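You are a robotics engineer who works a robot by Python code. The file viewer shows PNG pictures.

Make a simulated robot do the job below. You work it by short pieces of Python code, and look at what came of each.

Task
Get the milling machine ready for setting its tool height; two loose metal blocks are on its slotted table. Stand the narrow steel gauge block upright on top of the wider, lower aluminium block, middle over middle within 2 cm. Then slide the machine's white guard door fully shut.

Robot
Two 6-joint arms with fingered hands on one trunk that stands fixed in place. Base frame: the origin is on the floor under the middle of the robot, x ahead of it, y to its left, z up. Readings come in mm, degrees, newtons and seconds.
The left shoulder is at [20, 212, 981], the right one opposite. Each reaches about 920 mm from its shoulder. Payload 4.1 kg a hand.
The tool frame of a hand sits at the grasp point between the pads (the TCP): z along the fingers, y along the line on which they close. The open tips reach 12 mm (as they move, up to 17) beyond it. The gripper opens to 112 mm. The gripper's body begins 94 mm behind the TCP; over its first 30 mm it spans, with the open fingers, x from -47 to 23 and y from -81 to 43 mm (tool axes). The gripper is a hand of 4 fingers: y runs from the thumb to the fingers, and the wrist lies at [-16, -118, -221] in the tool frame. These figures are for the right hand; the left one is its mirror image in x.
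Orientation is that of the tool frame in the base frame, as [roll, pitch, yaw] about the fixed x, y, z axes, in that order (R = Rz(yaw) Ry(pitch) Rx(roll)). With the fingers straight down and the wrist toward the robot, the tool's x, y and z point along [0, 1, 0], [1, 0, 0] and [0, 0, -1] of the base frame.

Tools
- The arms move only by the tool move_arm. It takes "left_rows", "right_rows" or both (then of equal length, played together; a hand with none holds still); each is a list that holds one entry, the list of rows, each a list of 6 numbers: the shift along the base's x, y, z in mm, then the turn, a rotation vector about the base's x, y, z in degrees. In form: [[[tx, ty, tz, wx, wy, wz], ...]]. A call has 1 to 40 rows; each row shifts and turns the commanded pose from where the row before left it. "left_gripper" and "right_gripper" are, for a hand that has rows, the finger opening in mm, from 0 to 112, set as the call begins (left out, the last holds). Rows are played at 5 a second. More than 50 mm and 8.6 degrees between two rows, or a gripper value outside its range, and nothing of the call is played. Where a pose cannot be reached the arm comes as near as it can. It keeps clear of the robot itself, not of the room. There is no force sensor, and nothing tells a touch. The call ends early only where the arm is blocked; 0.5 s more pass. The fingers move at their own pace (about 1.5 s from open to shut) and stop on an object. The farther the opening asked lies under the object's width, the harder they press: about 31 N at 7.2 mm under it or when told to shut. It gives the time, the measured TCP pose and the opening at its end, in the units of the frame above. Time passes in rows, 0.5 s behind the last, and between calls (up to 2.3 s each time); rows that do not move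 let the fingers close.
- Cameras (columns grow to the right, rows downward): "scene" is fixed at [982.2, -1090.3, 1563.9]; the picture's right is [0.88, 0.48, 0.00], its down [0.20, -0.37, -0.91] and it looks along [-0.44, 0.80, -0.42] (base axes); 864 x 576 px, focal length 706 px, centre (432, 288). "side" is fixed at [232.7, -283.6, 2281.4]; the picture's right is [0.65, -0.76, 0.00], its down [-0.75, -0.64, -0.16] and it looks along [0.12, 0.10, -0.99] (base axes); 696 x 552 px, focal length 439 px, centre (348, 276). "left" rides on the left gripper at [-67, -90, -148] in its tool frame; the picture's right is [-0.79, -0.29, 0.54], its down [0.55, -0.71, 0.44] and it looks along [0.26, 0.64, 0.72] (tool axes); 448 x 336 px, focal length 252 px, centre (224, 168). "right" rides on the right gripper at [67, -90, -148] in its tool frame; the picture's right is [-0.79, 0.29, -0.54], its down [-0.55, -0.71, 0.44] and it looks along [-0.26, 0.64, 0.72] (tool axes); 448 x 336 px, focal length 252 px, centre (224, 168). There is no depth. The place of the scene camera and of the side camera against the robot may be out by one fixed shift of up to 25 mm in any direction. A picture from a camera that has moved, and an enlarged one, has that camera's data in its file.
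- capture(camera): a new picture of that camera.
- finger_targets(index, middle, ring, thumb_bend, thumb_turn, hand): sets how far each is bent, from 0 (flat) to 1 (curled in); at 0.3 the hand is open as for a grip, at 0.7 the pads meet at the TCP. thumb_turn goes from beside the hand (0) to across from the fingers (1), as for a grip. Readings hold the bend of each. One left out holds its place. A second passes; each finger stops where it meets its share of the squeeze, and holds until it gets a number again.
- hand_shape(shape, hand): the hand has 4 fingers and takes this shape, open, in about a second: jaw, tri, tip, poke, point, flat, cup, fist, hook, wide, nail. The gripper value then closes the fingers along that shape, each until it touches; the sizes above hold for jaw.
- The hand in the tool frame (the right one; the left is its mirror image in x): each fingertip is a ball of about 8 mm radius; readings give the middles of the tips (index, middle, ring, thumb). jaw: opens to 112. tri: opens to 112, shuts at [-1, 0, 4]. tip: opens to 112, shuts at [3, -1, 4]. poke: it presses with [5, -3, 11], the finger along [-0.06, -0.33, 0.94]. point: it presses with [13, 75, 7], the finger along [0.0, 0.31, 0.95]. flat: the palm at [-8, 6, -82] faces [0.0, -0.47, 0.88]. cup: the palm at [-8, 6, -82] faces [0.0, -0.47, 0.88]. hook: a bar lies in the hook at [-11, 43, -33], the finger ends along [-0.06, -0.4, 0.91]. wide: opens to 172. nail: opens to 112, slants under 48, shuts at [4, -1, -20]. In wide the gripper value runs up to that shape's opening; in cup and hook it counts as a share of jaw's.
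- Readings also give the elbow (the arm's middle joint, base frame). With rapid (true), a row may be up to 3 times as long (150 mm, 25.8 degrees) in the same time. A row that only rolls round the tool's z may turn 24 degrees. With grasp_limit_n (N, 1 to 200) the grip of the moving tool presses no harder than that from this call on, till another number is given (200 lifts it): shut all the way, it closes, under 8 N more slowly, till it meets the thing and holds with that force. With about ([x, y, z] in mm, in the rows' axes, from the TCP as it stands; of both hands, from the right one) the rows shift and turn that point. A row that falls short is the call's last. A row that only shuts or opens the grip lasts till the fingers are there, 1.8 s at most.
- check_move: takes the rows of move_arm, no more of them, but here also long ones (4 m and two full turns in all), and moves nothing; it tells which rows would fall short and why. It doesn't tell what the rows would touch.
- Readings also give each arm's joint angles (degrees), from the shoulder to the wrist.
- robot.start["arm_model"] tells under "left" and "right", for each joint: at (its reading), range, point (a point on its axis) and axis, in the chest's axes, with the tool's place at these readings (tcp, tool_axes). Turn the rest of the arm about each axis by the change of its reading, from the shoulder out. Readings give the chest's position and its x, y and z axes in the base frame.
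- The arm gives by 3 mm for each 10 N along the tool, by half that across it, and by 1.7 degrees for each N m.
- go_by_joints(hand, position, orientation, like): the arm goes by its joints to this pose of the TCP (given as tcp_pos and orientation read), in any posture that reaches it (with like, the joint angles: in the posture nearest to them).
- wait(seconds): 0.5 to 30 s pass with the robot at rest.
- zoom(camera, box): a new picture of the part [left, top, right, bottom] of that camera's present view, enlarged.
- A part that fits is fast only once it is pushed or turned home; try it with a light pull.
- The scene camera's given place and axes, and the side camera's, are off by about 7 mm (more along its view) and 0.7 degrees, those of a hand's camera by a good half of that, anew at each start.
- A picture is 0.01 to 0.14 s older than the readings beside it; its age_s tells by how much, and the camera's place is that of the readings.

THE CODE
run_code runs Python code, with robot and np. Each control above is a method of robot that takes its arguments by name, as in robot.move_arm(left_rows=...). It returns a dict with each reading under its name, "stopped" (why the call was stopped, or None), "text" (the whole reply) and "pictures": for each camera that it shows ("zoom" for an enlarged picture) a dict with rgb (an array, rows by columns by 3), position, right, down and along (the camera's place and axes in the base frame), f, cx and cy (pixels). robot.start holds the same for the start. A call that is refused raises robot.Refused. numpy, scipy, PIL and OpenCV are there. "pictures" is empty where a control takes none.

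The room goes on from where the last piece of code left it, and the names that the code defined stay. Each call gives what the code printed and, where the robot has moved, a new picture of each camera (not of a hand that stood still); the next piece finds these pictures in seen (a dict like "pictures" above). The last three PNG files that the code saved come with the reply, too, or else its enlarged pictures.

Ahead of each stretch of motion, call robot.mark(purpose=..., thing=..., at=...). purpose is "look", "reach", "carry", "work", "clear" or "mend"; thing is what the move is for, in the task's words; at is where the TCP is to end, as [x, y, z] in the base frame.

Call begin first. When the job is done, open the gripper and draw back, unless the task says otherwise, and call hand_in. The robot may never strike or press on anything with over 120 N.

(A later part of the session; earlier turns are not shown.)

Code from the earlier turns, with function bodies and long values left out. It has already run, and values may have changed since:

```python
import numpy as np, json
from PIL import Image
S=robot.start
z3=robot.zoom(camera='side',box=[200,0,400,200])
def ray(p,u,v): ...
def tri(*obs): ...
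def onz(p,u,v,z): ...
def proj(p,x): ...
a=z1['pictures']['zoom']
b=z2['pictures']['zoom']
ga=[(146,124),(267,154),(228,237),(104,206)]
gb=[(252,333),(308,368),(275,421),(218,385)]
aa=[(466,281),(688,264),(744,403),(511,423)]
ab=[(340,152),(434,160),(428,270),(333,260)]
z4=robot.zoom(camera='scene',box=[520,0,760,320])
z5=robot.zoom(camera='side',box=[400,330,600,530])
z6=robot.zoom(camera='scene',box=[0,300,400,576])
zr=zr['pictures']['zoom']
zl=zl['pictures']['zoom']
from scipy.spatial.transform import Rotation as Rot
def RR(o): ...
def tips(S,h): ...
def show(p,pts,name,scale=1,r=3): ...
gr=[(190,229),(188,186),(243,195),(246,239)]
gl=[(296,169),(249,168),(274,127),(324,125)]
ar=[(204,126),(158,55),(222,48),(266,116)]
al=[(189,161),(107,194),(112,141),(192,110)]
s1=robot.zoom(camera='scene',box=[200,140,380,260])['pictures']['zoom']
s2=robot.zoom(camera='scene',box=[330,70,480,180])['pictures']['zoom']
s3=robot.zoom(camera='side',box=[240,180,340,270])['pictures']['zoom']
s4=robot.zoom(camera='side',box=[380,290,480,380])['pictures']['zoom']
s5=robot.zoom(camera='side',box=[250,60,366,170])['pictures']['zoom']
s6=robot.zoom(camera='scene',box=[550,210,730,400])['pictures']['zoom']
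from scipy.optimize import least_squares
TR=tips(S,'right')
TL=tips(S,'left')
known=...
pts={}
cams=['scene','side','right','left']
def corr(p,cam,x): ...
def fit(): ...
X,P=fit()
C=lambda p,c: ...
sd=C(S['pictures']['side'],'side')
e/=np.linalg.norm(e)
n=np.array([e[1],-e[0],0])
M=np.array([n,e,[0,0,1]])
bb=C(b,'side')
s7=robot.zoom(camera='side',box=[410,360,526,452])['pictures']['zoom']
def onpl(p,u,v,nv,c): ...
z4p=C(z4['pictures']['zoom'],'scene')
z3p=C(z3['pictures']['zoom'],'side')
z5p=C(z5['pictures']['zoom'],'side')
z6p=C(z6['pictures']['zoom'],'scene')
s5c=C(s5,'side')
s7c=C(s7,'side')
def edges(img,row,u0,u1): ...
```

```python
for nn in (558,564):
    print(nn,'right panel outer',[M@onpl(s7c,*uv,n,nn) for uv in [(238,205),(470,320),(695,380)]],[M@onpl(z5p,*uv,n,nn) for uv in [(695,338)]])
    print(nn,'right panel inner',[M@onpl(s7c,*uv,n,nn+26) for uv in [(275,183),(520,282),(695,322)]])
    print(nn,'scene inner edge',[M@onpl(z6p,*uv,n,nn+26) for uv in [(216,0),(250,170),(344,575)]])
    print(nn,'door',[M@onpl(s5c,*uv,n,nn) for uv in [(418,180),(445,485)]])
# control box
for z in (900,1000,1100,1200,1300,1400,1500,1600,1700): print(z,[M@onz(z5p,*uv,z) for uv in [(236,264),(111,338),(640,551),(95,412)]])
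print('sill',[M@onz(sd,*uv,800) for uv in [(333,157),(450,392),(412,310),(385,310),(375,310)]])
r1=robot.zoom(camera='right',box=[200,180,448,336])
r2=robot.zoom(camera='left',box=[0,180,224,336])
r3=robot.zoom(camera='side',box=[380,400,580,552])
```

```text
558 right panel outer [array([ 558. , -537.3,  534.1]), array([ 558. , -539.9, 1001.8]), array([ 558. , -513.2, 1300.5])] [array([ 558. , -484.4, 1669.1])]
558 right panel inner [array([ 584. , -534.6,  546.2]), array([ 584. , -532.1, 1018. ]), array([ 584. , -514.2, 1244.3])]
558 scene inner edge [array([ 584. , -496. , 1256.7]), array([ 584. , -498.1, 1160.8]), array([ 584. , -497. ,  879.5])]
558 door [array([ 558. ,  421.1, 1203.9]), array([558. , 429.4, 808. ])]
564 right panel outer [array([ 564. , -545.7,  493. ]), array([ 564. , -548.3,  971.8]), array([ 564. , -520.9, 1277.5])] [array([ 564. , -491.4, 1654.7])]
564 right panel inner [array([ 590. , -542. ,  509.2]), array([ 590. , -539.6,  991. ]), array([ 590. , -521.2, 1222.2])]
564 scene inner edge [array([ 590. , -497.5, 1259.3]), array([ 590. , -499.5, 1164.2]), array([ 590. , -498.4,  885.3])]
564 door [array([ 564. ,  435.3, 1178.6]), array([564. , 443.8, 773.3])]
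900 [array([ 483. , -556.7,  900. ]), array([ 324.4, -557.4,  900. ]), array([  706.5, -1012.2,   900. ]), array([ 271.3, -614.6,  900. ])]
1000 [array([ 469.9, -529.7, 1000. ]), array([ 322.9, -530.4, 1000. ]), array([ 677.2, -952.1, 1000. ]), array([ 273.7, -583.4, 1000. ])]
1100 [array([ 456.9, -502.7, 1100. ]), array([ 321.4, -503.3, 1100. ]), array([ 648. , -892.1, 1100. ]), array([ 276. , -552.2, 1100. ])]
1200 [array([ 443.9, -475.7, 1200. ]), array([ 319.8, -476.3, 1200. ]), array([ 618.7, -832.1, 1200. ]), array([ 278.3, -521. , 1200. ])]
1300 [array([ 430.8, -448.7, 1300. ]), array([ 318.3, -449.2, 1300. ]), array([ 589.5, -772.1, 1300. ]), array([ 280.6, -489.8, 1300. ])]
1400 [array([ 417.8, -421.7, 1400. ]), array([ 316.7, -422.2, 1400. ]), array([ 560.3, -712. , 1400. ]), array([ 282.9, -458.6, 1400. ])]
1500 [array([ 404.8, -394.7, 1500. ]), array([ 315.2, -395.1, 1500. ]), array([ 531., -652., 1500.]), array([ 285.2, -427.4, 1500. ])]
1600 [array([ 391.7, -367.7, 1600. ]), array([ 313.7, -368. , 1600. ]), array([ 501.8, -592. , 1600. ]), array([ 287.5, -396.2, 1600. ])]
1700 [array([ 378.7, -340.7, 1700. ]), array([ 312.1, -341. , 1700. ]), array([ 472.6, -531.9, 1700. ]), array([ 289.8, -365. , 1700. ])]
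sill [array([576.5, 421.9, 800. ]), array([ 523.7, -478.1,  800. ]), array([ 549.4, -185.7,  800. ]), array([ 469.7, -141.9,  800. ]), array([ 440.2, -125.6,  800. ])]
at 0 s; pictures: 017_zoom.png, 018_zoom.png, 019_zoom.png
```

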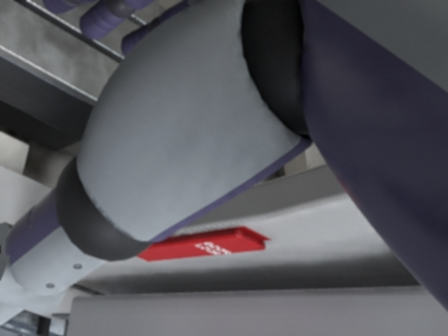

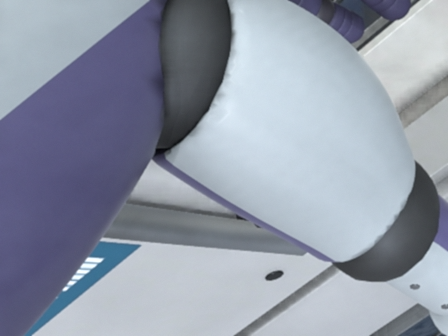

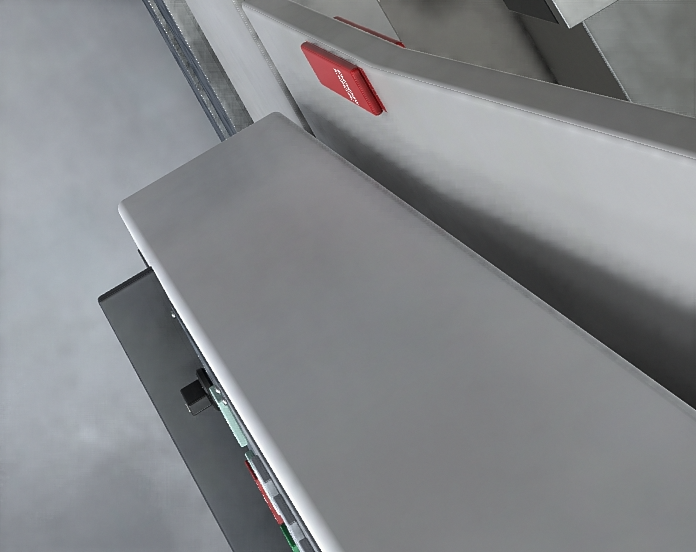

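```python
r1c=C(r1['pictures']['zoom'],'right')
x,err=tri((r1c,75,297),(z5p,236,264));print('box corner',M@x,err)
AM=S['arm_model'];CH=np.array(S['chest position'])
def fk(h,q,all=False):
    m=AM[h];R=np.eye(3);t=np.zeros(3);J=[];AX=[]
    for i in range(7):
        p=np.array(m['point'][i]);ax=np.array(m['axis'][i])
        J.append(R@p+t+CH)
        if i==2: AX.append(np.zeros(3)); continue
        ax=ax/np.linalg.norm(ax);AX.append(R@ax)
        Ri=Rot.from_rotvec(ax*np.radians(q[i]-m['at'][i])).as_matrix()
        t=R@(p-Ri@p)+t;R=R@Ri
    pos=R@np.array(m['tcp'])+t+CH;Rt=R@np.array(m['tool_axes']).T
    return (pos,Rt,np.array(J),np.array(AX)) if all else (pos,Rt)
for h in ('left','right'):
    p,R=fk(h,S[h+'_joint angles']);print(p,Rot.from_matrix(R).as_euler('xyz',degrees=True))
idx=[0,1,3,4,5,6]
def ik(h,pos,R,q0,it=60):
    q=np.array(q0,float);rg=np.array(AM[h]['range'])
    for k in range(it):
        p,Rt,J,AX=fk(h,q,True)
        er=np.concatenate([pos-p,Rot.from_matrix(R@Rt.T).as_rotvec()*300])
        if np.linalg.norm(er)<.05:break
        Jm=np.array([np.concatenate([np.cross(AX[i],p-J[i]),AX[i]*300]) for i in idx]).T
        dq=Jm.T@np.linalg.solve(Jm@Jm.T+25*np.eye(6),er)
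        dq=np.degrees(dq);dq*=min(1,15/np.abs(dq).max())
        q[idx]+=dq;q=np.clip(q,rg[:,0],rg[:,1])
    return q,np.linalg.norm(er)
def Rdown(yaw,lean=0):
    # lean>0: fingers tilt forward (toward tool +y)
    return RR([180,0,yaw])@Rot.from_euler('x',-lean,degrees=True).as_matrix()
q0=S['right_joint angles']
for yaw in (96.7,6.7):
  for lean in (0,10,20):
    R=Rdown(yaw,lean)
    for pos in ([676,-417,918],[789,-411,957],[789,-411,1030]):
        q,er=ik('right',np.array(pos,float),R,q0);print(yaw,lean,R[:,2].round(2),pos,q,round(er,1))
```

```text
box corner [ 493.4 -579.2  816.8] [0.5, 0.5]
[ 320.8   -9.4 1250.3] [179.8  -0.   64. ]
[ 346.4 -394.7 1250.3] [179.9  -0.1  63.8]
96.7 0 [ 0.  0. -1.] [676, -417, 918] [ 10.9  42.6   0.   60.7  -8.5  38.1 -19.4] 0.0
96.7 0 [ 0.  0. -1.] [789, -411, 957] [  7.4  66.    0.    7.2  -7.   67.5 -21.1] 57.9
96.7 0 [ 0.  0. -1.] [789, -411, 1030] [  5.2  54.4   0.   22.5  -8.3  63.9 -18.5] 79.8
96.7 10 [ 0.2  0.  -1. ] [676, -417, 918] [ 12.9  37.6   0.   72.5   1.8  22.  -29.6] 0.0
96.7 10 [ 0.2  0.  -1. ] [789, -411, 957] [  8.9  60.7   0.   20.2  -2.7  51.  -23.6] 22.6
96.7 10 [ 0.2  0.  -1. ] [789, -411, 1030] [  6.6  62.1   0.    4.6  -3.9  64.9 -22.3] 42.5
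96.7 20 [ 0.3  0.  -0.9] [676, -417, 918] [ 18.7  33.4   0.   96.2 -60.1 -11.8  28.9] 0.0
96.7 20 [ 0.3  0.  -0.9] [789, -411, 957] [ 10.7  55.6   0.   33.2   6.3  34.5 -31.4] 0.0
96.7 20 [ 0.3  0.  -0.9] [789, -411, 1030] [  8.3  55.    0.   22.    2.   45.9 -26.4] 8.4
6.7 0 [ 0. -0. -1.] [676, -417, 918] [ -0.2  56.7   0.   50.1 -59.   77.2  99.1] 0.0
6.7 0 [ 0. -0. -1.] [789, -411, 957] [ -2.2  73.2   0.   11.4 -52.7  88.8  80.9] 100.1
6.7 0 [ 0. -0. -1.] [789, -411, 1030] [ -4.3  60.9   0.   27.9 -52.1  87.9  85.5] 126.1
6.7 10 [ 0.  -0.2 -1. ] [676, -417, 918] [ -1.5  55.4   0.   60.5 -70.5  77.  110.4] 0.0
6.7 10 [ 0.  -0.2 -1. ] [789, -411, 957] [ -3.3  71.    0.   23.5 -65.6  82.2  90.8] 78.4
6.7 10 [ 0.  -0.2 -1. ] [789, -411, 1030] [ -5.4  60.    0.   36.8 -64.1  84.3  93.6] 102.8
6.7 20 [ 0.  -0.3 -0.9] [676, -417, 918] [ -2.3  56.2   0.   67.1 -80.8  80.1 119.7] 0.0
6.7 20 [ 0.  -0.3 -0.9] [789, -411, 957] [ -3.9  68.8   0.   35.4 -76.3  83.3 100.9] 71.6
6.7 20 [ 0.  -0.3 -0.9] [789, -411, 1030] [ -6.   70.    0.   21.  -74.9  88.4  88.7] 91.5
at 0 s; pictures: none, as the robot has not moved
```

```python
def Rside(yaw,th):
    f=np.array([np.cos(np.radians(yaw)),np.sin(np.radians(yaw)),0]);up=np.array([0,0,1.]);t=np.radians(th)
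    z=f*np.sin(t)-up*np.cos(t);x=f*np.cos(t)+up*np.sin(t);return np.array([x,np.cross(z,x),z]).T
for yaw in (6.7,20,35):
  for th in (30,35,40,45,50):
    R=Rside(yaw,th);q=q0
    out=[]
    for pos in ([676,-417,920],[789,-411,958],[789,-411,1000]):
        q,er=ik('right',np.array(pos,float),R,q);out.append((q.round().astype(int).tolist(),round(er)))
    print(yaw,th,out)
```

```text
6.7 30 [([7, 37, 0, 98, -95, 44, 156], 0), ([1, 58, 0, 46, -66, 55, 118], 0), ([-1, 65, 0, 24, -58, 64, 103], 0)]
6.7 35 [([9, 35, 0, 102, -105, 42, 168], 0), ([2, 53, 0, 59, -76, 47, 132], 0), ([0, 53, 0, 52, -69, 51, 123], 0)]
6.7 40 [([11, 35, 0, 106, -116, 41, 172], 43), ([4, 50, 0, 68, -87, 42, 147], 0), ([2, 49, 0, 63, -79, 45, 137], 0)]
6.7 45 [([13, 34, 0, 108, -127, 42, 172], 104), ([6, 48, 0, 75, -99, 39, 161], 0), ([4, 46, 0, 71, -90, 40, 152], 0)]
6.7 50 [([16, 34, 0, 110, -138, 43, 172], 160), ([8, 47, 0, 80, -111, 37, 172], 15), ([6, 45, 0, 77, -102, 38, 166], 0)]
20 30 [([12, 34, 0, 101, -104, 32, 152], 0), ([4, 53, 0, 56, -65, 41, 109], 0), ([2, 54, 0, 45, -57, 48, 99], 0)]
20 35 [([15, 33, 0, 104, -118, 29, 167], 0), ([6, 49, 0, 65, -75, 34, 123], 0), ([4, 49, 0, 58, -66, 39, 112], 0)]
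20 40 [([18, 32, 0, 105, -133, 28, 172], 51), ([8, 47, 0, 73, -89, 28, 139], 0), ([6, 45, 0, 67, -77, 31, 127], 0)]
20 45 [([21, 32, 0, 106, -147, 27, 172], 129), ([11, 45, 0, 78, -106, 24, 158], 0), ([8, 43, 0, 74, -92, 26, 144], 0)]
20 50 [([23, 32, 0, 106, -160, 28, 172], 200), ([14, 45, 0, 80, -124, 22, 172], 27), ([11, 42, 0, 79, -111, 22, 164], 0)]
35 30 [([17, 32, 0, 100, -113, 16, 146], 0), ([6, 52, 0, 53, -49, 33, 83], 0), ([4, 53, 0, 42, -41, 41, 73], 0)]
35 35 [([22, 32, 0, 99, -137, 12, 169], 0), ([8, 49, 0, 62, -55, 24, 92], 0), ([6, 49, 0, 53, -44, 31, 81], 0)]
35 40 [([26, 32, 0, 95, -164, 7, 172], 131), ([11, 47, 0, 69, -68, 15, 108], 0), ([8, 46, 0, 61, -49, 23, 89], 0)]
35 45 [([26, 33, 0, 88, -164, 1, 172], 150), ([16, 45, 0, 75, -101, 7, 141], 0), ([10, 44, 0, 69, -62, 13, 104], 0)]
35 50 [([15, 34, 0, 91, 27, -10, 16], 0), ([21, 46, 0, 68, -155, -2, 172], 123), ([16, 42, 0, 74, -107, 4, 150], 0)]
at 0 s; pictures: none, as the robot has not moved
```

```python
up=np.array([0,0,1.])
def B(nn,ee,z): return n*nn+e*ee+up*z
def Rdoor(h,a,phi):
    a=np.radians(a);ph=np.radians(phi)
    f=np.cos(a)*n-np.sin(a)*e; l=np.cross(up,f)
    z=f*np.cos(ph)-up*np.sin(ph); y=l if h=='left' else -l
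    return np.array([np.cross(y,z),y,z]).T
rng=np.random.default_rng(0)
def allik(h,pos,R,N=25):
    rg=np.array(AM[h]['range']);sol=[]
    for k in range(N):
        q,er=ik(h,pos,R,rng.uniform(rg[:,0],rg[:,1]),80)
        if er<.5 and not any(np.abs(q-s).max()<3 for s in sol): sol.append(q)
    return sol
def track(h,poses,q):
    Q=[];E=[]
    for p,R in poses:
        q,er=ik(h,p,R,q);Q.append(q);E.append(er)
    return np.array(Q),np.array(E)
def interp(p0,R0,p1,R1,N):
    rv=Rot.from_matrix(R1@R0.T).as_rotvec()
    return [(p0+(p1-p0)*t,Rot.from_rotvec(rv*t).as_matrix()@R0) for t in np.linspace(0,1,N+1)[1:]]
pL,RL=fk('left',S['left_joint angles'])
for z in (1100,1200):
  for a_ in (15,30,45,60):
    for phi in (0,20,35):
        R=Rdoor('left',a_,phi)
        ps=interp(pL,RL,B(478,462,z),R,15)+interp(B(478,462,z),R,B(478,-470,z),R,20)
        Q,E=track('left',ps,S['left_joint angles'])
        print(z,a_,phi,round(E[:15].max()),round(E[15:].max()),Q[14].round().astype(int),Q[24].round().astype(int),Q[-1].round().astype(int),np.abs(np.diff(Q[14:],axis=0)).max().round())
```

```text
1100 15 0 37 615 [ -3  19   0 127   5 -56  67] [-67  46   0 106  71 -80  43] [-89 118   0   2  91 -89 -84] 34.0
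1100 15 20 271 285 [  13    9    0   99 -164    0  172] [ -63   35    0  126 -103   71  172] [-90  91   0  26 -73  86 172] 30.0
1100 15 35 133 178 [   6   10    0  118 -147   17  172] [-65  35   0 115 -85  66 172] [-90  86   0  27 -56  93 165] 30.0
1100 30 0 0 595 [ 22  20   0 109 129  47 -73] [ -43   35    0  147  164   93 -108] [ -82   64    0  117  164   86 -109] 9.0
1100 30 20 0 479 [  2  12   0 118 -19 -23  72] [-62  32   0 107  76 -54  15] [-85 110   0   2 112 -93 -74] 31.0
1100 30 35 37 173 [ -3  11   0 109 -15  -2  62] [-59  31   0  97  99 -52 -19] [-83  86   0   4 119 -75 -46] 154.0
1100 45 0 0 467 [ 24  25   0  94 102  51 -47] [ -35   34    0  140  164   75 -109] [ -77   69    0  100  164   74 -116] 10.0
1100 45 20 0 522 [ 15  18   0  89  73  33 -27] [ -38   24    0  139  164   50 -129] [ -78   62    0  105  164   59 -135] 22.0
1100 45 35 0 75 [ 5 16  0 88 36 24  3] [-53  26   0 101  96 -33 -27] [-81  80   0  17 127 -64 -53] 76.0
1100 60 0 0 340 [ 24  31   0  78  84  63 -30] [-27  33   0 129 163  59 -99] [ -72   73    0   83  164   56 -119] 10.0
1100 60 20 0 414 [ 17  26   0  74  62  53 -20] [ -31   24    0  124  164   30 -115] [ -72   66    0   87  164   42 -143] 20.0
1100 60 35 0 46 [10 23  0 73 41 47 -9] [-43  23   0 102 106 -13 -50] [-77  79   0  17 137 -53 -68] 132.0
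1200 15 0 28 730 [ 12   9   0 115 162  36 -95] [ -54   25    0  147  164  102 -111] [ -87   51    0  130  164   90 -109] 10.0
1200 15 20 259 227 [   9    5    0  103 -164    3  172] [-66  30   0 113 -94  70 172] [-90  84   0  27 -72  89 169] 30.0
1200 15 35 0 204 [ -8   6   0 110 -91  22 147] [-68  32   0  99 -75  71 172] [-90  83   0  21 -57  96 156] 30.0
1200 30 0 0 603 [ 15  11   0  99 116  32 -52] [ -47   21    0  147  164   77 -116] [ -82   58    0  113  164   82 -118] 14.0
1200 30 20 0 975 [-3  8  0 96 23  6 33] [-62  25   0  94  92 -52 -10] [ -91  118    0    2   74  -81 -172] 107.0
1200 30 35 0 155 [ -7   8   0  99 -36  15  85] [-63  24   0 109 -83  54 169] [-89  77   0  31 -56  79 149] 32.0
1200 45 0 0 483 [ 17  17   0  86  89  44 -26] [ -39   21    0  134  164   57 -114] [ -77   64    0   96  164   68 -125] 14.0
1200 45 20 0 77 [ 7 14  0 79 49 34  3] [-54  20   0  99  89 -31 -16] [-81  83   0   2 122 -61 -53] 63.0
1200 45 35 0 111 [-1 14  0 77 16 35 26] [-56  19   0 113 -90  36 163] [-87  74   0  34 -54  63 139] 35.0
1200 60 0 0 366 [ 19  25   0  69  77  61 -12] [-32  21   0 120 164  38 -95] [ -72   67    0   78  164   48 -128] 13.0
1200 60 20 0 467 [12 23  0 62 50 57  0] [ -35   17    0  112  164   11 -118] [ -73   62    0   81  164   37 -156] 96.0
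1200 60 35 0 86 [ 5 22  0 57 30 57  9] [-48  17   0 114 -91  17 152] [-85  74   0  31 -46  51 122] 34.0
at 0 s; pictures: none, as the robot has not moved
```

```python
def marg(h,Q):
    rg=np.array(AM[h]['range']);return np.minimum(Q-rg[:,0],rg[:,1]-Q)[:,idx].min()
for z in (1100,1200,1300):
  for a_ in (-45,-30,-15,0):
    for phi in (0,20,35):
        R=Rdoor('right',a_,phi)
        sols=allik('right',B(478,462,z),R,10)
        for q in sols:
            ps=[(B(478,462,z),R)]+interp(B(478,462,z),R,B(478,-470,z),R,20)
            Q,E=track('right',ps,q)
            ok=np.argmax(E>1) if (E>1).any() else 21
            print(z,a_,phi,'ok',ok,Q[0].round().astype(int),Q[10].round().astype(int),Q[-1].round().astype(int),np.abs(np.diff(Q,axis=0)).max().round(),round(marg('right',Q)))
```

```text
1100 -45 0 ok 7 [ -53   69    0   75 -113   79 -142] [  -9    7    0  147 -159   91 -111] [ -93  -84    0  140 -101   94 -172] 136.0 0
1100 -45 0 ok 10 [-57  72   0  46  76 -74  11] [-38  15   0 147  50 -84  59] [ 85   4   0 134 -75 -82 111] 24.0 0
1100 -45 20 ok 15 [-56  71   0  33  97 -73 -21] [-38   1   0 137  71 -61  18] [ 85  -5   0 129 -85 -65 115] 49.0 0
1100 -45 35 ok 2 [-58  74   0  39 -74  77 157] [ -31   -4    0  147 -106   56  172] [ 76  -7   0  99  66  52 -29] 96.0 0
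1200 -45 0 ok 15 [-58  69   0  33  82 -71  -6] [-43  -3   0 135  61 -68  30] [ 85  -6   0 126 -78 -78 129] 41.0 0
1200 -45 20 ok 1 [-59  70   0  40 -85  75 166] [ -34  -11    0  145 -111   57  172] [ 87 -11   0 117 -94 -66 135] 53.0 0
at 0 s; pictures: none, as the robot has not moved
```

```python
import time
t0=time.time()
res=[]
for z in (1100,1180,1260):
  for phi in (0,15,30,45):
    for a1 in (60,70,80):
        R1=Rdoor('left',a1,phi)
        sols=allik('left',B(478,-480,z),R1,6)
        for q in sols:
            for a0 in (30,45,60):
                ps=[(B(478,-480+942*t,z),Rdoor('left',a1+(a0-a1)*t,phi)) for t in np.linspace(0,1,21)]
                Q,E=track('left',ps,q)
                if E.max()<1:
                    print(z,phi,a0,a1,Q[-1].round().astype(int),Q[10].round().astype(int),Q[0].round().astype(int),np.abs(np.diff(Q,axis=0)).max().round(),round(marg('left',Q)),'min|q6|',np.abs(Q[:,5]).min().round())
print(time.time()-t0)
```

```text
1100 0 30 60 [  7  19   0 126 -26 -53  85] [-58  36   0 126  33 -65  62] [-80  87   0  19  92 -37  -6] 25.0 9 min|q6| 37.0
1100 0 45 60 [ 17  22   0 119 -57 -55 104] [-53  34   0 129  21 -62  67] [-80  87   0  19  92 -37  -6] 26.0 8 min|q6| 37.0
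1100 0 60 60 [ 24  29   0 105 -83 -63 122] [-49  33   0 131   7 -60  73] [-80  87   0  19  92 -37  -6] 27.0 10 min|q6| 37.0
1100 0 30 70 [  7  19   0 126 -26 -53  85] [-55  35   0 128  25 -63  66] [-78  81   0  32  79 -25   8] 21.0 9 min|q6| 25.0
1100 0 45 70 [ 17  22   0 119 -57 -55 104] [-50  33   0 130  12 -61  71] [-78  81   0  32  79 -25   8] 23.0 9 min|q6| 25.0
1100 0 60 70 [ 24  29   0 105 -83 -63 122] [-45  33   0 131  -2 -59  77] [-78  81   0  32  79 -25   8] 24.0 11 min|q6| 25.0
1100 0 30 80 [  7  19   0 126 -26 -53  85] [-52  34   0 129  17 -61  69] [-76  79   0  37  59 -15  27] 23.0 8 min|q6| 15.0
1100 0 45 80 [ 17  22   0 119 -57 -55 104] [-47  33   0 131   3 -59  75] [-76  79   0  37  59 -15  27] 25.0 9 min|q6| 15.0
1100 0 60 80 [ 24  29   0 105 -83 -63 122] [-42  33   0 131 -12 -58  81] [-76  79   0  37  59 -15  27] 27.0 12 min|q6| 15.0
1100 15 30 70 [  4  14   0 121 -22 -30  77] [-55  28   0 119  42 -40  40] [-74  81   0  22 124 -28 -48] 24.0 17 min|q6| 26.0
1100 15 45 70 [ 15  17   0 116 -66 -39 107] [-52  27   0 122  26 -36  49] [-74  81   0  22 124 -28 -48] 24.0 15 min|q6| 25.0
1100 15 60 70 [ 23  25   0 102 -95 -52 127] [-48  26   0 124   8 -34  62] [-74  81   0  22 124 -28 -48] 23.0 16 min|q6| 23.0
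1180 0 30 70 [  3  11   0 120 -26 -39  90] [-57  25   0 119  34 -47  54] [-75  81   0  17 112 -24 -29] 31.0 15 min|q6| 24.0
1180 0 45 70 [ 14  16   0 114 -62 -47 116] [-53  24   0 122  19 -44  64] [-75  81   0  17 112 -24 -29] 32.0 15 min|q6| 24.0
1180 0 60 70 [ 21  23   0 100 -87 -60 135] [-48  24   0 123   2 -42  75] [-75  81   0  17 112 -24 -29] 33.0 15 min|q6| 24.0
1180 0 30 80 [  3  11   0 120 -26 -39  90] [-54  24   0 121  24 -45  60] [-70  78   0  25 126  -9 -43] 55.0 17 min|q6| 9.0
1180 0 45 80 [ 14  16   0 114 -62 -47 116] [-50  24   0 123   8 -42  71] [-70  78   0  25 126  -9 -43] 56.0 16 min|q6| 9.0
1180 0 60 80 [ 21  23   0 100 -87 -60 135] [-45  24   0 124 -10 -42  84] [-70  78   0  25 126  -9 -43] 57.0 18 min|q6| 9.0
40.646581172943115
at 0 s; pictures: none, as the robot has not moved
```

```python
t0=time.time()
for z in (1100,1180,1260,1340):
  for phi in (0,15,30):
    for a0 in (-55,-40):
        R0=Rdoor('right',a0,phi)
        sols=allik('right',B(478,462,z),R0,6)
        for q in sols:
            for a1 in (-30,-10,10,30):
                ps=[(B(478,462-942*t,z),Rdoor('right',a0+(a1-a0)*t,phi)) for t in np.linspace(0,1,21)]
                Q,E=track('right',ps,q)
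                if E.max()<1:
                    print(z,phi,a0,a1,Q[0].round().astype(int),Q[13].round().astype(int),Q[-1].round().astype(int),np.abs(np.diff(Q,axis=0)).max().round(),round(marg('right',Q)),'min|q6|',np.abs(Q[:,5]).min().round())
    if time.time()-t0>100: break
print(time.time()-t0)
print('left panel edge',[M@onpl(z3p,*uv,n,524) for uv in [(300,0),(315,200),(340,320)]],[M@onpl(z3p,*uv,n,550) for uv in [(333,0),(342,180),(365,320)]])
```

```text
1100 0 -55 30 [-55  65   0  60  69 -65  20] [ -32   21    0  138   82 -105   57] [ 21   4   0 134  59 -90  51] 10.0 4 min|q6| 65.0
1100 0 -40 30 [-58  77   0  36  78 -78   5] [ -32   23    0  134   86 -108   57] [ 21   4   0 134  59 -90  51] 15.0 6 min|q6| 78.0
1100 15 -55 10 [-55  62   0  53  87 -61  -6] [-33   2   0 140  81 -86  30] [ 31 -15   0 135  50 -52  32] 12.0 3 min|q6| 52.0
1100 15 -55 30 [-55  62   0  53  87 -61  -6] [-34  11   0 132  89 -96  33] [ 20  -5   0 127  71 -77  26] 11.0 11 min|q6| 61.0
1100 15 -40 10 [-57  76   0  26  93 -78 -17] [-34   6   0 137  84 -90  31] [ 31 -15   0 135  50 -52  32] 20.0 4 min|q6| 52.0
1100 15 -40 30 [-57  76   0  26  93 -78 -17] [ -33   14    0  128   92 -100   34] [ 20  -5   0 127  71 -77  26] 18.0 13 min|q6| 77.0
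1100 30 -55 -30 [-53  64   0  38 106 -65 -35] [-14 -20   0 135  83 -42 -16] [ 77 -12   0 109  79  40 -33] 17.0 12 min|q6| 2.0
1100 30 -55 -10 [-53  64   0  38 106 -65 -35] [-26 -12   0 134  87 -64  -5] [ 49 -20   0 124  44  -9  15] 19.0 12 min|q6| 9.0
1100 30 -55 10 [-53  64   0  38 106 -65 -35] [-31  -3   0 130  92 -80   3] [ 35 -18   0 122  79 -39  -8] 15.0 15 min|q6| 39.0
1100 30 -55 30 [-53  64   0  38 106 -65 -35] [-32   5   0 123  98 -91  10] [ 22  -8   0 116  87 -70  -1] 14.0 21 min|q6| 65.0
1180 0 -55 -10 [-56  61   0  52  76 -62   7] [-34 -12   0 144  65 -78  29] [ 50 -20   0 140  -6 -45  81] 16.0 2 min|q6| 43.0
1180 0 -55 10 [-56  61   0  52  76 -62   7] [-38  -2   0 138  74 -94  32] [ 28 -18   0 134  44 -58  40] 12.0 5 min|q6| 58.0
1180 0 -55 30 [-56  61   0  52  76 -62   7] [ -37    8    0  130   81 -105   35] [ 16  -8   0 125  64 -84  31] 11.0 10 min|q6| 62.0
1180 0 -40 -10 [-59  75   0  23  82 -76  -9] [-36  -8   0 142  68 -85  30] [ 50 -20   0 140  -6 -45  81] 23.0 2 min|q6| 43.0
1180 0 -40 10 [-59  75   0  23  82 -76  -9] [-38   2   0 135  77 -99  33] [ 28 -18   0 134  44 -58  40] 21.0 6 min|q6| 58.0
1180 0 -40 30 [-59  75   0  23  82 -76  -9] [ -37   11    0  126   84 -109   35] [ 16  -8   0 125  64 -84  31] 19.0 6 min|q6| 76.0
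1180 15 -55 -30 [-55  60   0  42  95 -62 -21] [-20 -25   0 133  78 -43  -7] [ 79 -17   0 131 -72 -52 123] 65.0 5 min|q6| 7.0
1180 15 -55 -10 [-55  60   0  42  95 -62 -21] [-33 -17   0 132  81 -70   0] [ 45 -25   0 128  15 -16  53] 27.0 14 min|q6| 15.0
1180 15 -55 10 [-55  60   0  42  95 -62 -21] [-38  -7   0 128  85 -87   8] [ 30 -23   0 122  70 -42   5] 14.0 16 min|q6| 42.0
1180 15 -55 30 [-55  60   0  42  95 -62 -21] [-38   2   0 121  90 -99  14] [ 15 -12   0 116  78 -76   7] 13.0 16 min|q6| 62.0
1260 0 -55 -30 [-57  60   0  38  84 -60 -10] [-27 -27   0 130  69 -48   4] [ 78 -18   0 128 -65 -58 132] 56.0 9 min|q6| 14.0
1260 0 -55 -10 [-57  60   0  38  84 -60 -10] [-39 -19   0 129  72 -74   7] [ 43 -27   0 126   6 -24  70] 26.0 17 min|q6| 22.0
1260 0 -55 10 [-57  60   0  38  84 -60 -10] [-43  -9   0 125  76 -92  12] [ 24 -25   0 120  60 -48  17] 15.0 19 min|q6| 48.0
1260 0 -55 30 [-57  60   0  38  84 -60 -10] [ -43    0    0  118   79 -106   15] [ 10 -14   0 114  68 -82  13] 13.0 9 min|q6| 60.0
1260 0 -55 30 [ -54   56    0   69 -112   64 -160] [ -38   -2    0  144  -97  106 -141] [  25  -17    0  137 -122   79 -142] 11.0 1 min|q6| 64.0
1260 15 -55 10 [-56  65   0  16 105 -66 -44] [-43 -11   0 114  87 -90 -10] [ 29 -26   0 107  90 -40 -22] 23.0 14 min|q6| 40.0
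1260 15 -55 30 [-56  65   0  16 105 -66 -44] [ -43   -2    0  108   88 -103   -4] [  9 -16   0 103  82 -79 -11] 21.0 12 min|q6| 66.0
56.894418716430664
left panel edge [array([ 524. ,  495.6, 1475.2]), array([ 524. ,  570.3, 1134.6]), array([524. , 575.8, 885.9])] [array([ 550. ,  495.9, 1460.5]), array([ 550. ,  550.2, 1174.7]), array([550. , 557.7, 891.9])]
at 0 s; pictures: none, as the robot has not moved
```

```python
from scipy.interpolate import CubicSpline
cmd={h:(np.array(S[h+'_tcp_pos'],float),RR(S[h+'_orientation'])) for h in ('left','right')}
def rows_from(h,poses,start=None):
    p,R=start or cmd[h];rows=[]
    for p1,R1 in poses:
        rows.append([float(v) for v in np.concatenate([p1-p,np.degrees(Rot.from_matrix(R1@R.T).as_rotvec())])]);p,R=p1,R1
    return rows
def ease(N,k=.25):
    t=(np.arange(N)+.5)/N; v=np.minimum(1,np.minimum(t,1-t)/k); s=np.cumsum(v);return s/s[-1]
def bez(ctrl,t):
    c=[np.array(x,float) for x in ctrl]
    while len(c)>1: c=[c[i]*(1-t)+c[i+1]*t for i in range(len(c)-1)]
    return c[0]
def curve(ctrl,R0,R1,N,k=.25,rs=(0,1)):
    T=np.linspace(0,1,201);Pp=np.array([bez(ctrl,t) for t in T]);L=np.concatenate([[0],np.cumsum(np.linalg.norm(np.diff(Pp,axis=0),axis=1))]);L/=L[-1]
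    rv=Rot.from_matrix(R1@R0.T).as_rotvec();out=[]
    for s in ease(N,k):
        u=np.clip((s-rs[0])/(rs[1]-rs[0]),0,1)
        out.append((bez(ctrl,np.interp(s,L,T)),Rot.from_rotvec(rv*u).as_matrix()@R0))
    return out
def stats(rows):
    r=np.array(rows);return len(r),np.linalg.norm(r[:,:3],axis=1).max().round(1),np.linalg.norm(r[:,3:],axis=1).max().round(1)
last=S
def go(right=None,left=None,**kw):
    global last
    if right: kw['right_rows']=[rows_from('right',right)]
    if left: kw['left_rows']=[rows_from('left',left)]
    r=robot.move_arm(**kw);last=r
    if right: cmd['right']=right[-1]
    if left: cmd['left']=left[-1]
    print(r['text'])
    return r
Gc=np.mean([P['g%d'%i] for i in range(4)],axis=0);Ac=np.mean([P['a%d'%i] for i in range(4)],axis=0)
Rg=Rside(6.7,32);fg=np.array([np.cos(np.radians(6.7)),np.sin(np.radians(6.7)),0])
pg=np.array([Gc[0],Gc[1],918])-1.2*fg
pre=pg-70*Rg[:,2]
p0,R0=cmd['right']
path1=curve([p0,p0+np.array([120,-10,-70]),pre-110*Rg[:,2],pre],R0,Rg,14)
print(Gc,Ac,pg,pre,stats(rows_from('right',path1)))
Rp=Rside(15,32)
pp=np.array([Ac[0]-1.2,Ac[1],918+38.5])
rest=[(pg,Rg),(pg+[0,0,70],Rg),(pp+[0,0,25],Rp),(pp,Rp)]
Q,E=track('right',path1+rest,q0);print(np.c_[Q,E].round(0))
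print(robot.check_move(right_rows=[rows_from('right',path1+rest)])['text'])
```

```text
[ 676.3 -416.6  931.5] [ 789.3 -411.   921.2] [ 675.1 -416.8  918. ] [ 638.3 -421.1  977.4] (14, np.float64(38.1), np.float64(6.1))
[[-20. -12.   0.  91. -44.  79.  40.   0.]
 [-18. -12.   0.  92. -44.  76.  43.   0.]
 [-15. -10.   0.  95. -45.  71.  49.   0.]
 [-12.  -7.   0.  98. -48.  64.  57.   0.]
 [ -9.  -4.   0. 101. -51.  58.  67.   0.]
 [ -6.  -1.   0. 103. -56.  53.  77.   0.]
 [ -3.   2.   0. 105. -62.  49.  89.   0.]
 [ -1.   6.   0. 107. -68.  46. 102.   0.]
 [  1.  11.   0. 107. -75.  44. 115.   0.]
 [  3.  15.   0. 107. -81.  43. 128.   0.]
 [  4.  20.   0. 107. -87.  43. 140.   0.]
 [  5.  24.   0. 106. -91.  44. 149.   0.]
 [  5.  26.   0. 105. -93.  44. 153.   0.]
 [  5.  27.   0. 105. -93.  44. 155.   0.]
 [  8.  36.   0. 100. -99.  43. 162.   0.]
 [  3.  32.   0.  95. -86.  46. 147.   0.]
 [  2.  52.   0.  54. -66.  45. 114.   0.]
 [  4.  52.   0.  59. -71.  43. 120.   0.]]
every row is in reach
right fingertips at the last pose, as now bent (base frame): [[816.0, -469.0, 960.0], [798.0, -475.0, 948.0], [777.0, -480.0, 939.0], [772.0, -349.0, 955.0]]
at 0 s; pictures: scene, side
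```

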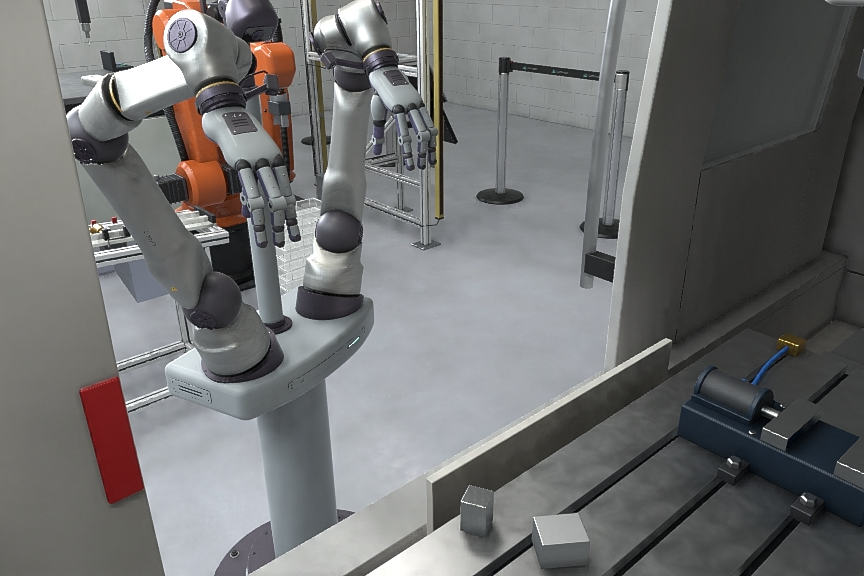

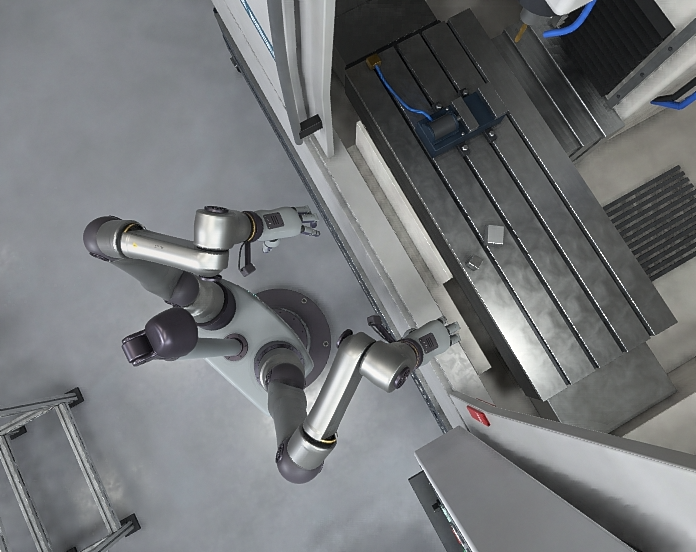

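```python
robot.mark(purpose='reach',thing='steel gauge block',at=[float(v) for v in pg])
r=go(right=path1,right_gripper=80)
```

```text
time_s: 3.3
left_tcp_pos: [320.5, -10.5, 1250.0]
left_orientation: [179.9, 0.1, 64.0]
left_finger_gap: 111.2
left_shape: jaw
left_bend: [0.3, 0.3, 0.3, 0.3, 0.97]
left_fingertips: [[-11.8, 63.7, 4.3], [10.3, 63.8, 3.2], [34.4, 63.9, 0.2], [-0.6, -63.7, 2.0]]
left_joint angles: [-65.5, 7.2, 0.0, 88.2, -31.7, 73.7, 39.7]
left_elbow: [58.3, 262.8, 1349.1]
right_tcp_pos: [637.6, -418.7, 977.4]
right_orientation: [179.7, -32.0, 6.9]
right_finger_gap: 79.0
right_shape: jaw
right_bend: [0.41, 0.41, 0.41, 0.43, 0.99]
right_fingertips: [[9.7, 47.3, 4.9], [-11.7, 47.9, 4.5], [-33.4, 48.0, 0.2], [-0.6, -48.6, 2.6]]
right_joint angles: [5.0, 26.9, 0.0, 105.1, -93.2, 44.8, 155.3]
right_elbow: [221.3, -337.6, 1270.4]
right joints allow a turn about the tool's z of: [80.0, -40.0]
chest position: [-0.1, 0.3, 981.3]
chest axes: [[1.0, 0.0, 0.0], [0.0, 1.0, 0.0], [0.0, 0.0, 1.0]]
at 3 s; pictures: scene, right, side
```

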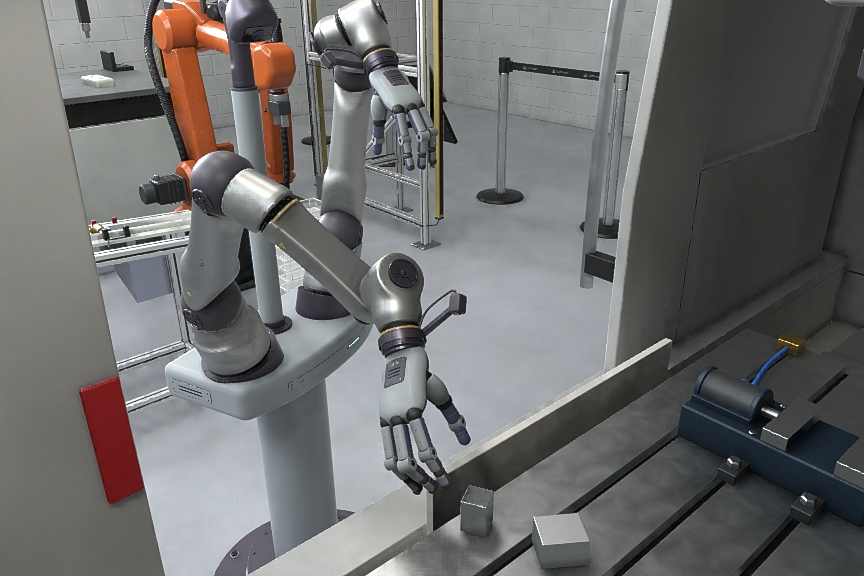

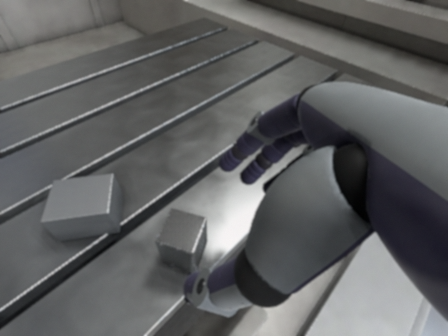

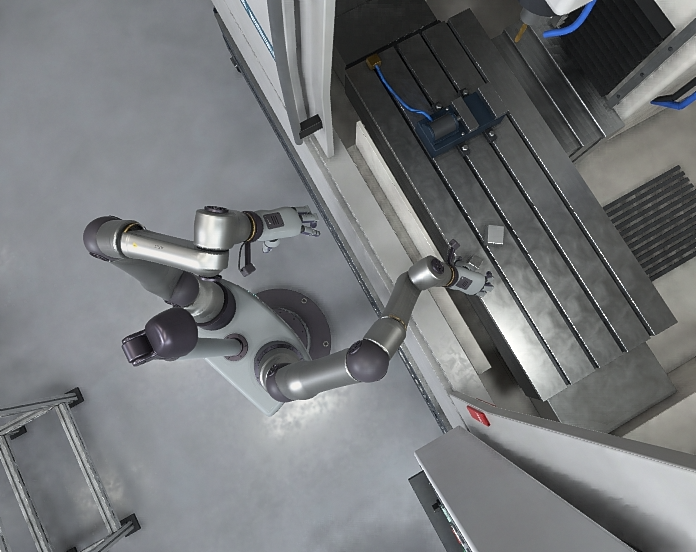

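```python
h1=robot.zoom(camera='right',box=[30,140,240,300])['pictures']['zoom']
h2=robot.zoom(camera='scene',box=[370,400,600,576])['pictures']['zoom']
BP=[P['g%d'%i] for i in range(4)]+[P['a%d'%i] for i in range(4)]+[P['g_bot3'],P['a_bot0']]
show(C(h1,'right'),BP+list(tips(last,'right')),'a.png',scale=2)
show(C(h2,'scene'),BP+list(tips(last,'right')),'b.png')
```

```text
at 3 s; pictures: a.png, b.png
```

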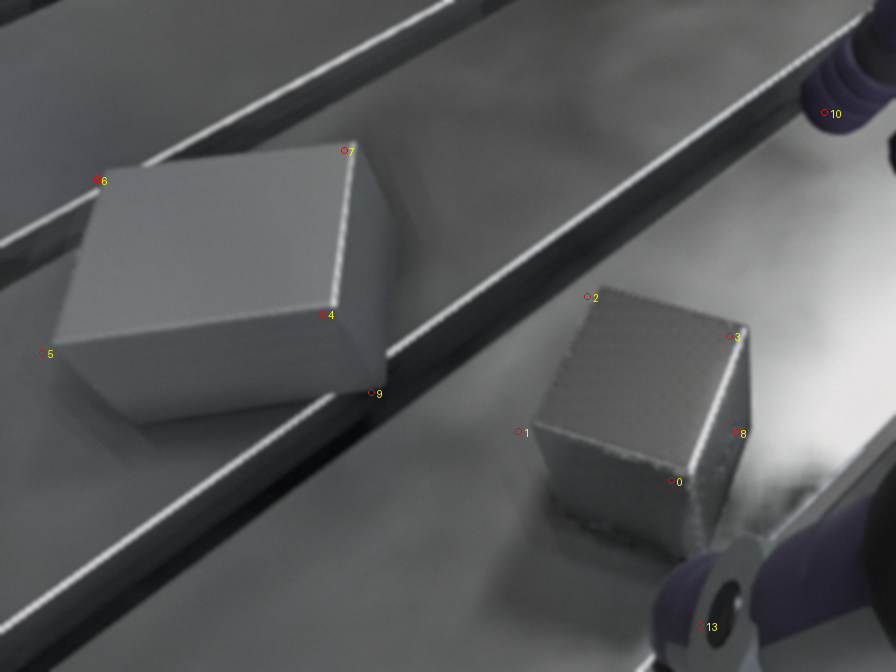

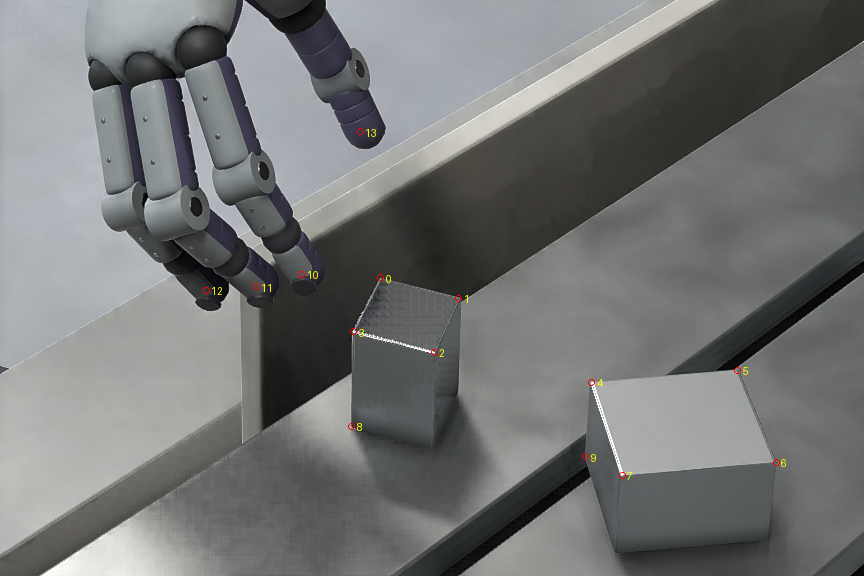

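```python
for k,uv in dict(g0=(691,475),g1=(533,424),g2=(603,287),g3=(747,326),a0=(335,307),a1=(54,344),a2=(104,169),a3=(355,142),a_bot0=(386,386)).items():
    pts[k].append(('right',h1,(uv[0]/2,uv[1]/2)))
T=tips(last,'right')
known+= [('scene',h2,(363,129),T[3]),('scene',h2,(303,272),T[0]),('scene',h2,(257,285),T[1]),('scene',h2,(207,289),T[2]),('right',h1,(836/2,101/2),T[0])]
X,P=fit()
Gc=np.mean([P['g%d'%i] for i in range(4)],axis=0);Ac=np.mean([P['a%d'%i] for i in range(4)],axis=0)
print(Gc,Ac)
d=P['g1']-P['g0']+P['g2']-P['g3'];d2=P['g0']-P['g3']+P['g1']-P['g2'];print(np.degrees(np.arctan2(d[1],d[0])),np.degrees(np.arctan2(d2[1],d2[0]))-90,np.linalg.norm(d)/2,np.linalg.norm(d2)/2)
```

```text
cost 29.43198953728509 193 75
[-10.4   7.2  -2.4]
[[2.58, -0.56, 2.72, 0.02, 0.03, 0.75], [-0.85, 3.13, -0.24, -0.14, 0.01, -0.24], [-2.81, 5.18, 1.38, -0.15, 0.21, 0.07], [-1.84, -0.2, 4.58, 0.05, -0.23, 0.07]]
g0 [ 656.8 -402.5  931. ] [0.7 0.8 0.9]
a0 [ 750.5 -408.1  920.6] [0.8 0.9 1. ]
g1 [ 689.8 -399.   931. ] [0.8 0.8 0.9]
a1 [ 798.7 -375.6  920.5] [0.9 0.9 1. ]
g2 [ 693.9 -432.   930.9] [0.8 0.8 0.9]
a2 [ 826.5 -415.9  920.6] [0.9 0.9 1. ]
g3 [ 660.9 -436.1  930.9] [0.7 0.8 0.9]
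a3 [ 777.9 -448.7  920.6] [0.8 0.9 1. ]
pl_far_out [798.  175.4 906.8] [1.4 1.9 1.5]
pl_far_in [810.  170.7 907.3] [1.4 1.8 1.1]
pl_near_in [ 595.8 -394.6  907.4] [0.8 0.8 1.1]
br_top [ 608.9  249.1 1020.7] [1.2 1.9 1.4]
br_bot [609.5 249.7 979.3] [1.2 2.  1.5]
h_bot [611.  261.8 942.6] [1.3 2.1 1.6]
g_bot3 [ 660.7 -436.5  882.5] [0.8 0.9 1. ]
a_bot0 [ 750.  -408.4  882.3] [0.8 0.9 1.1]
[ 675.4 -417.4  930.9] [ 788.4 -412.1  920.6]
6.616050526616576 6.9349014917894465 33.26014882343469 33.538563844456085
at 3 s; pictures: none, as the robot has not moved
```

```python
pg=np.array([Gc[0],Gc[1],917.5])-1.2*fg
off=np.array([0.4,-1.8,0])
p0,R0=cmd['right']
r=go(right=curve([p0,pg+off],R0,Rg,5,k=.4),right_gripper=62)
print(tips(last,'right'))
h3=robot.zoom(camera='scene',box=[400,420,600,576])['pictures']['zoom']
BP=[P['g%d'%i] for i in range(4)]
show(C(h3,'scene'),BP+list(tips(last,'right')),'b.png')
```

```text
time_s: 4.7
left_tcp_pos: [320.5, -10.5, 1250.0]
left_orientation: [179.9, 0.1, 64.0]
left_finger_gap: 111.2
left_shape: jaw
left_bend: [0.3, 0.3, 0.3, 0.3, 0.97]
left_fingertips: [[-11.8, 63.7, 4.3], [10.3, 63.8, 3.2], [34.4, 63.9, 0.2], [-0.6, -63.7, 2.0]]
left_joint angles: [-65.5, 7.2, 0.0, 88.2, -31.7, 73.6, 39.7]
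left_elbow: [58.3, 262.8, 1349.1]
right_tcp_pos: [674.6, -419.9, 916.3]
right_orientation: [179.9, -31.9, 6.7]
right_finger_gap: 61.3
right_shape: jaw
right_bend: [0.48, 0.48, 0.47, 0.49, 1.0]
right_fingertips: [[9.2, 38.2, 3.6], [-11.4, 38.7, 3.6], [-31.9, 40.1, 0.1], [-0.1, -39.5, 3.6]]
right_joint angles: [7.8, 36.2, 0.0, 100.2, -99.7, 43.3, 161.7]
right_elbow: [267.8, -337.9, 1231.8]
right joints allow a turn about the tool's z of: [70.0, -40.0]
chest position: [-0.1, 0.3, 981.3]
chest axes: [[1.0, 0.0, 0.0], [0.0, 1.0, 0.0], [0.0, 0.0, 1.0]]
[[ 688.7 -456.7  918.2]
 [ 671.4 -459.3  907.3]
 [ 652.4 -462.9  899.4]
 [ 671.8 -380.5  913.1]]
at 5 s; pictures: scene, right, side, b.png
```

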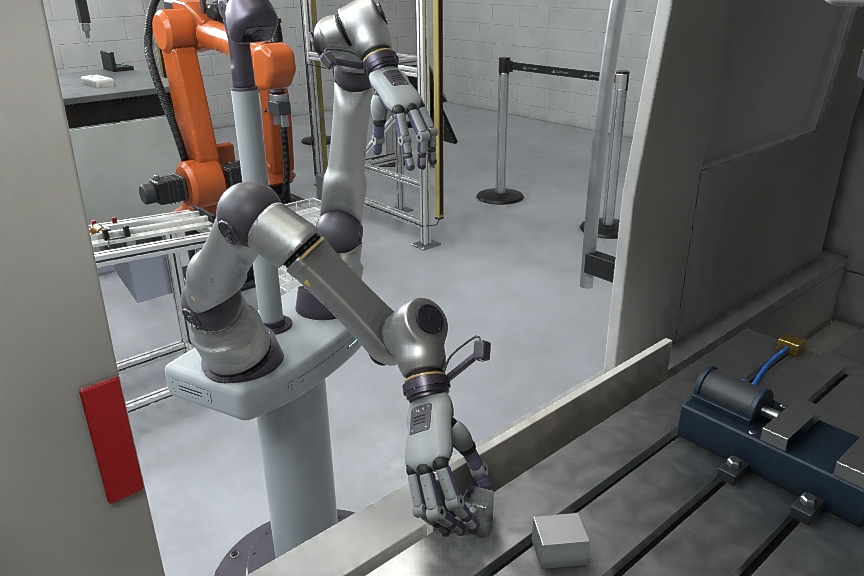

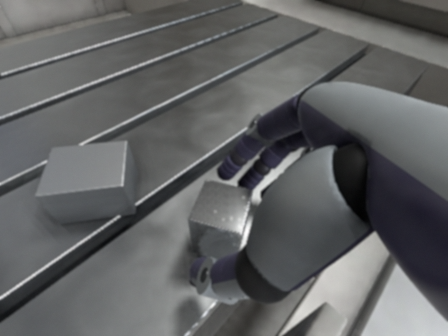

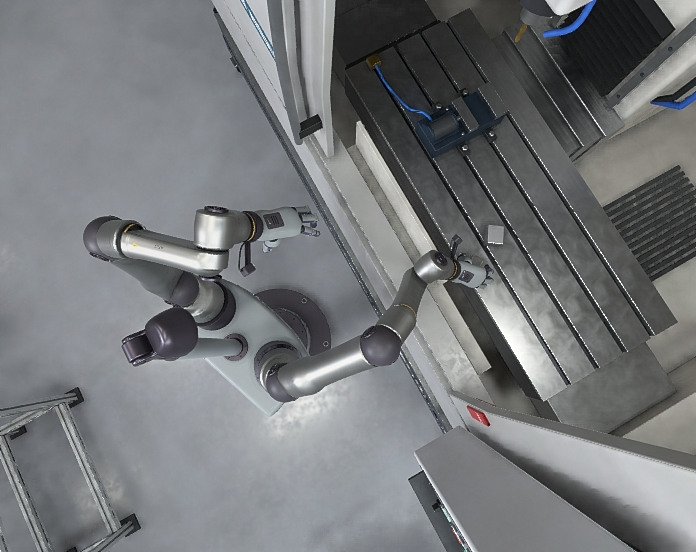

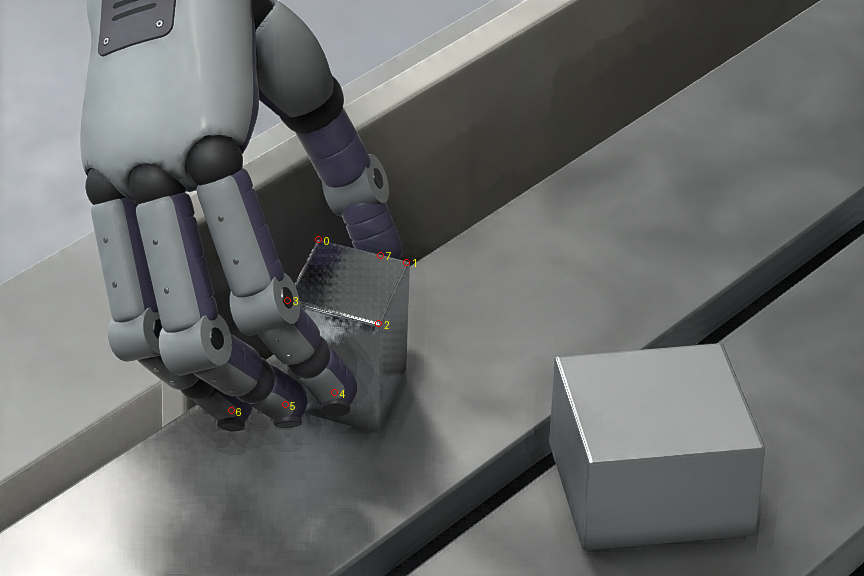

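```python
pc=pg+np.array([0,0.3,0.5])
r=go(right=[(pc,Rg)]*4,right_gripper=24)
print(tips(last,'right'))
h3=robot.zoom(camera='scene',box=[400,420,600,576])['pictures']['zoom']
show(C(h3,'scene'),BP+list(tips(last,'right')),'b.png')
```

```text
time_s: 6.0
left_tcp_pos: [320.5, -10.5, 1250.0]
left_orientation: [180.0, 0.1, 64.0]
left_finger_gap: 111.2
left_shape: jaw
left_bend: [0.3, 0.3, 0.3, 0.3, 0.97]
left_fingertips: [[-11.8, 63.7, 4.3], [10.3, 63.8, 3.2], [34.4, 63.9, 0.2], [-0.6, -63.7, 2.0]]
left_joint angles: [-65.5, 7.2, 0.0, 88.2, -31.7, 73.7, 39.7]
left_elbow: [58.3, 262.8, 1349.1]
right_tcp_pos: [674.2, -416.5, 917.4]
right_orientation: [179.8, -31.9, 6.8]
right_finger_gap: 30.0
right_shape: jaw
right_bend: [0.6, 0.59, 0.63, 0.59, 1.0]
right_fingertips: [[7.7, 21.9, 4.1], [-11.3, 22.5, 4.2], [-30.6, 17.5, 1.0], [0.4, -22.2, 2.8]]
right_joint angles: [7.5, 36.2, 0.0, 100.3, -99.7, 43.6, 161.8]
right_elbow: [268.6, -338.9, 1232.8]
right joints allow a turn about the tool's z of: [70.0, -40.0]
chest position: [-0.1, 0.3, 981.3]
chest axes: [[1.0, 0.0001, 0.0], [-0.0001, 1.0, 0.0], [0.0, 0.0, 1.0]]
[[ 685.4 -437.2  918.1]
 [ 669.5 -439.7  907.9]
 [ 651.  -436.9  900.4]
 [ 673.4 -394.2  915.2]]
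at 6 s; pictures: scene, right, side, b.png
```

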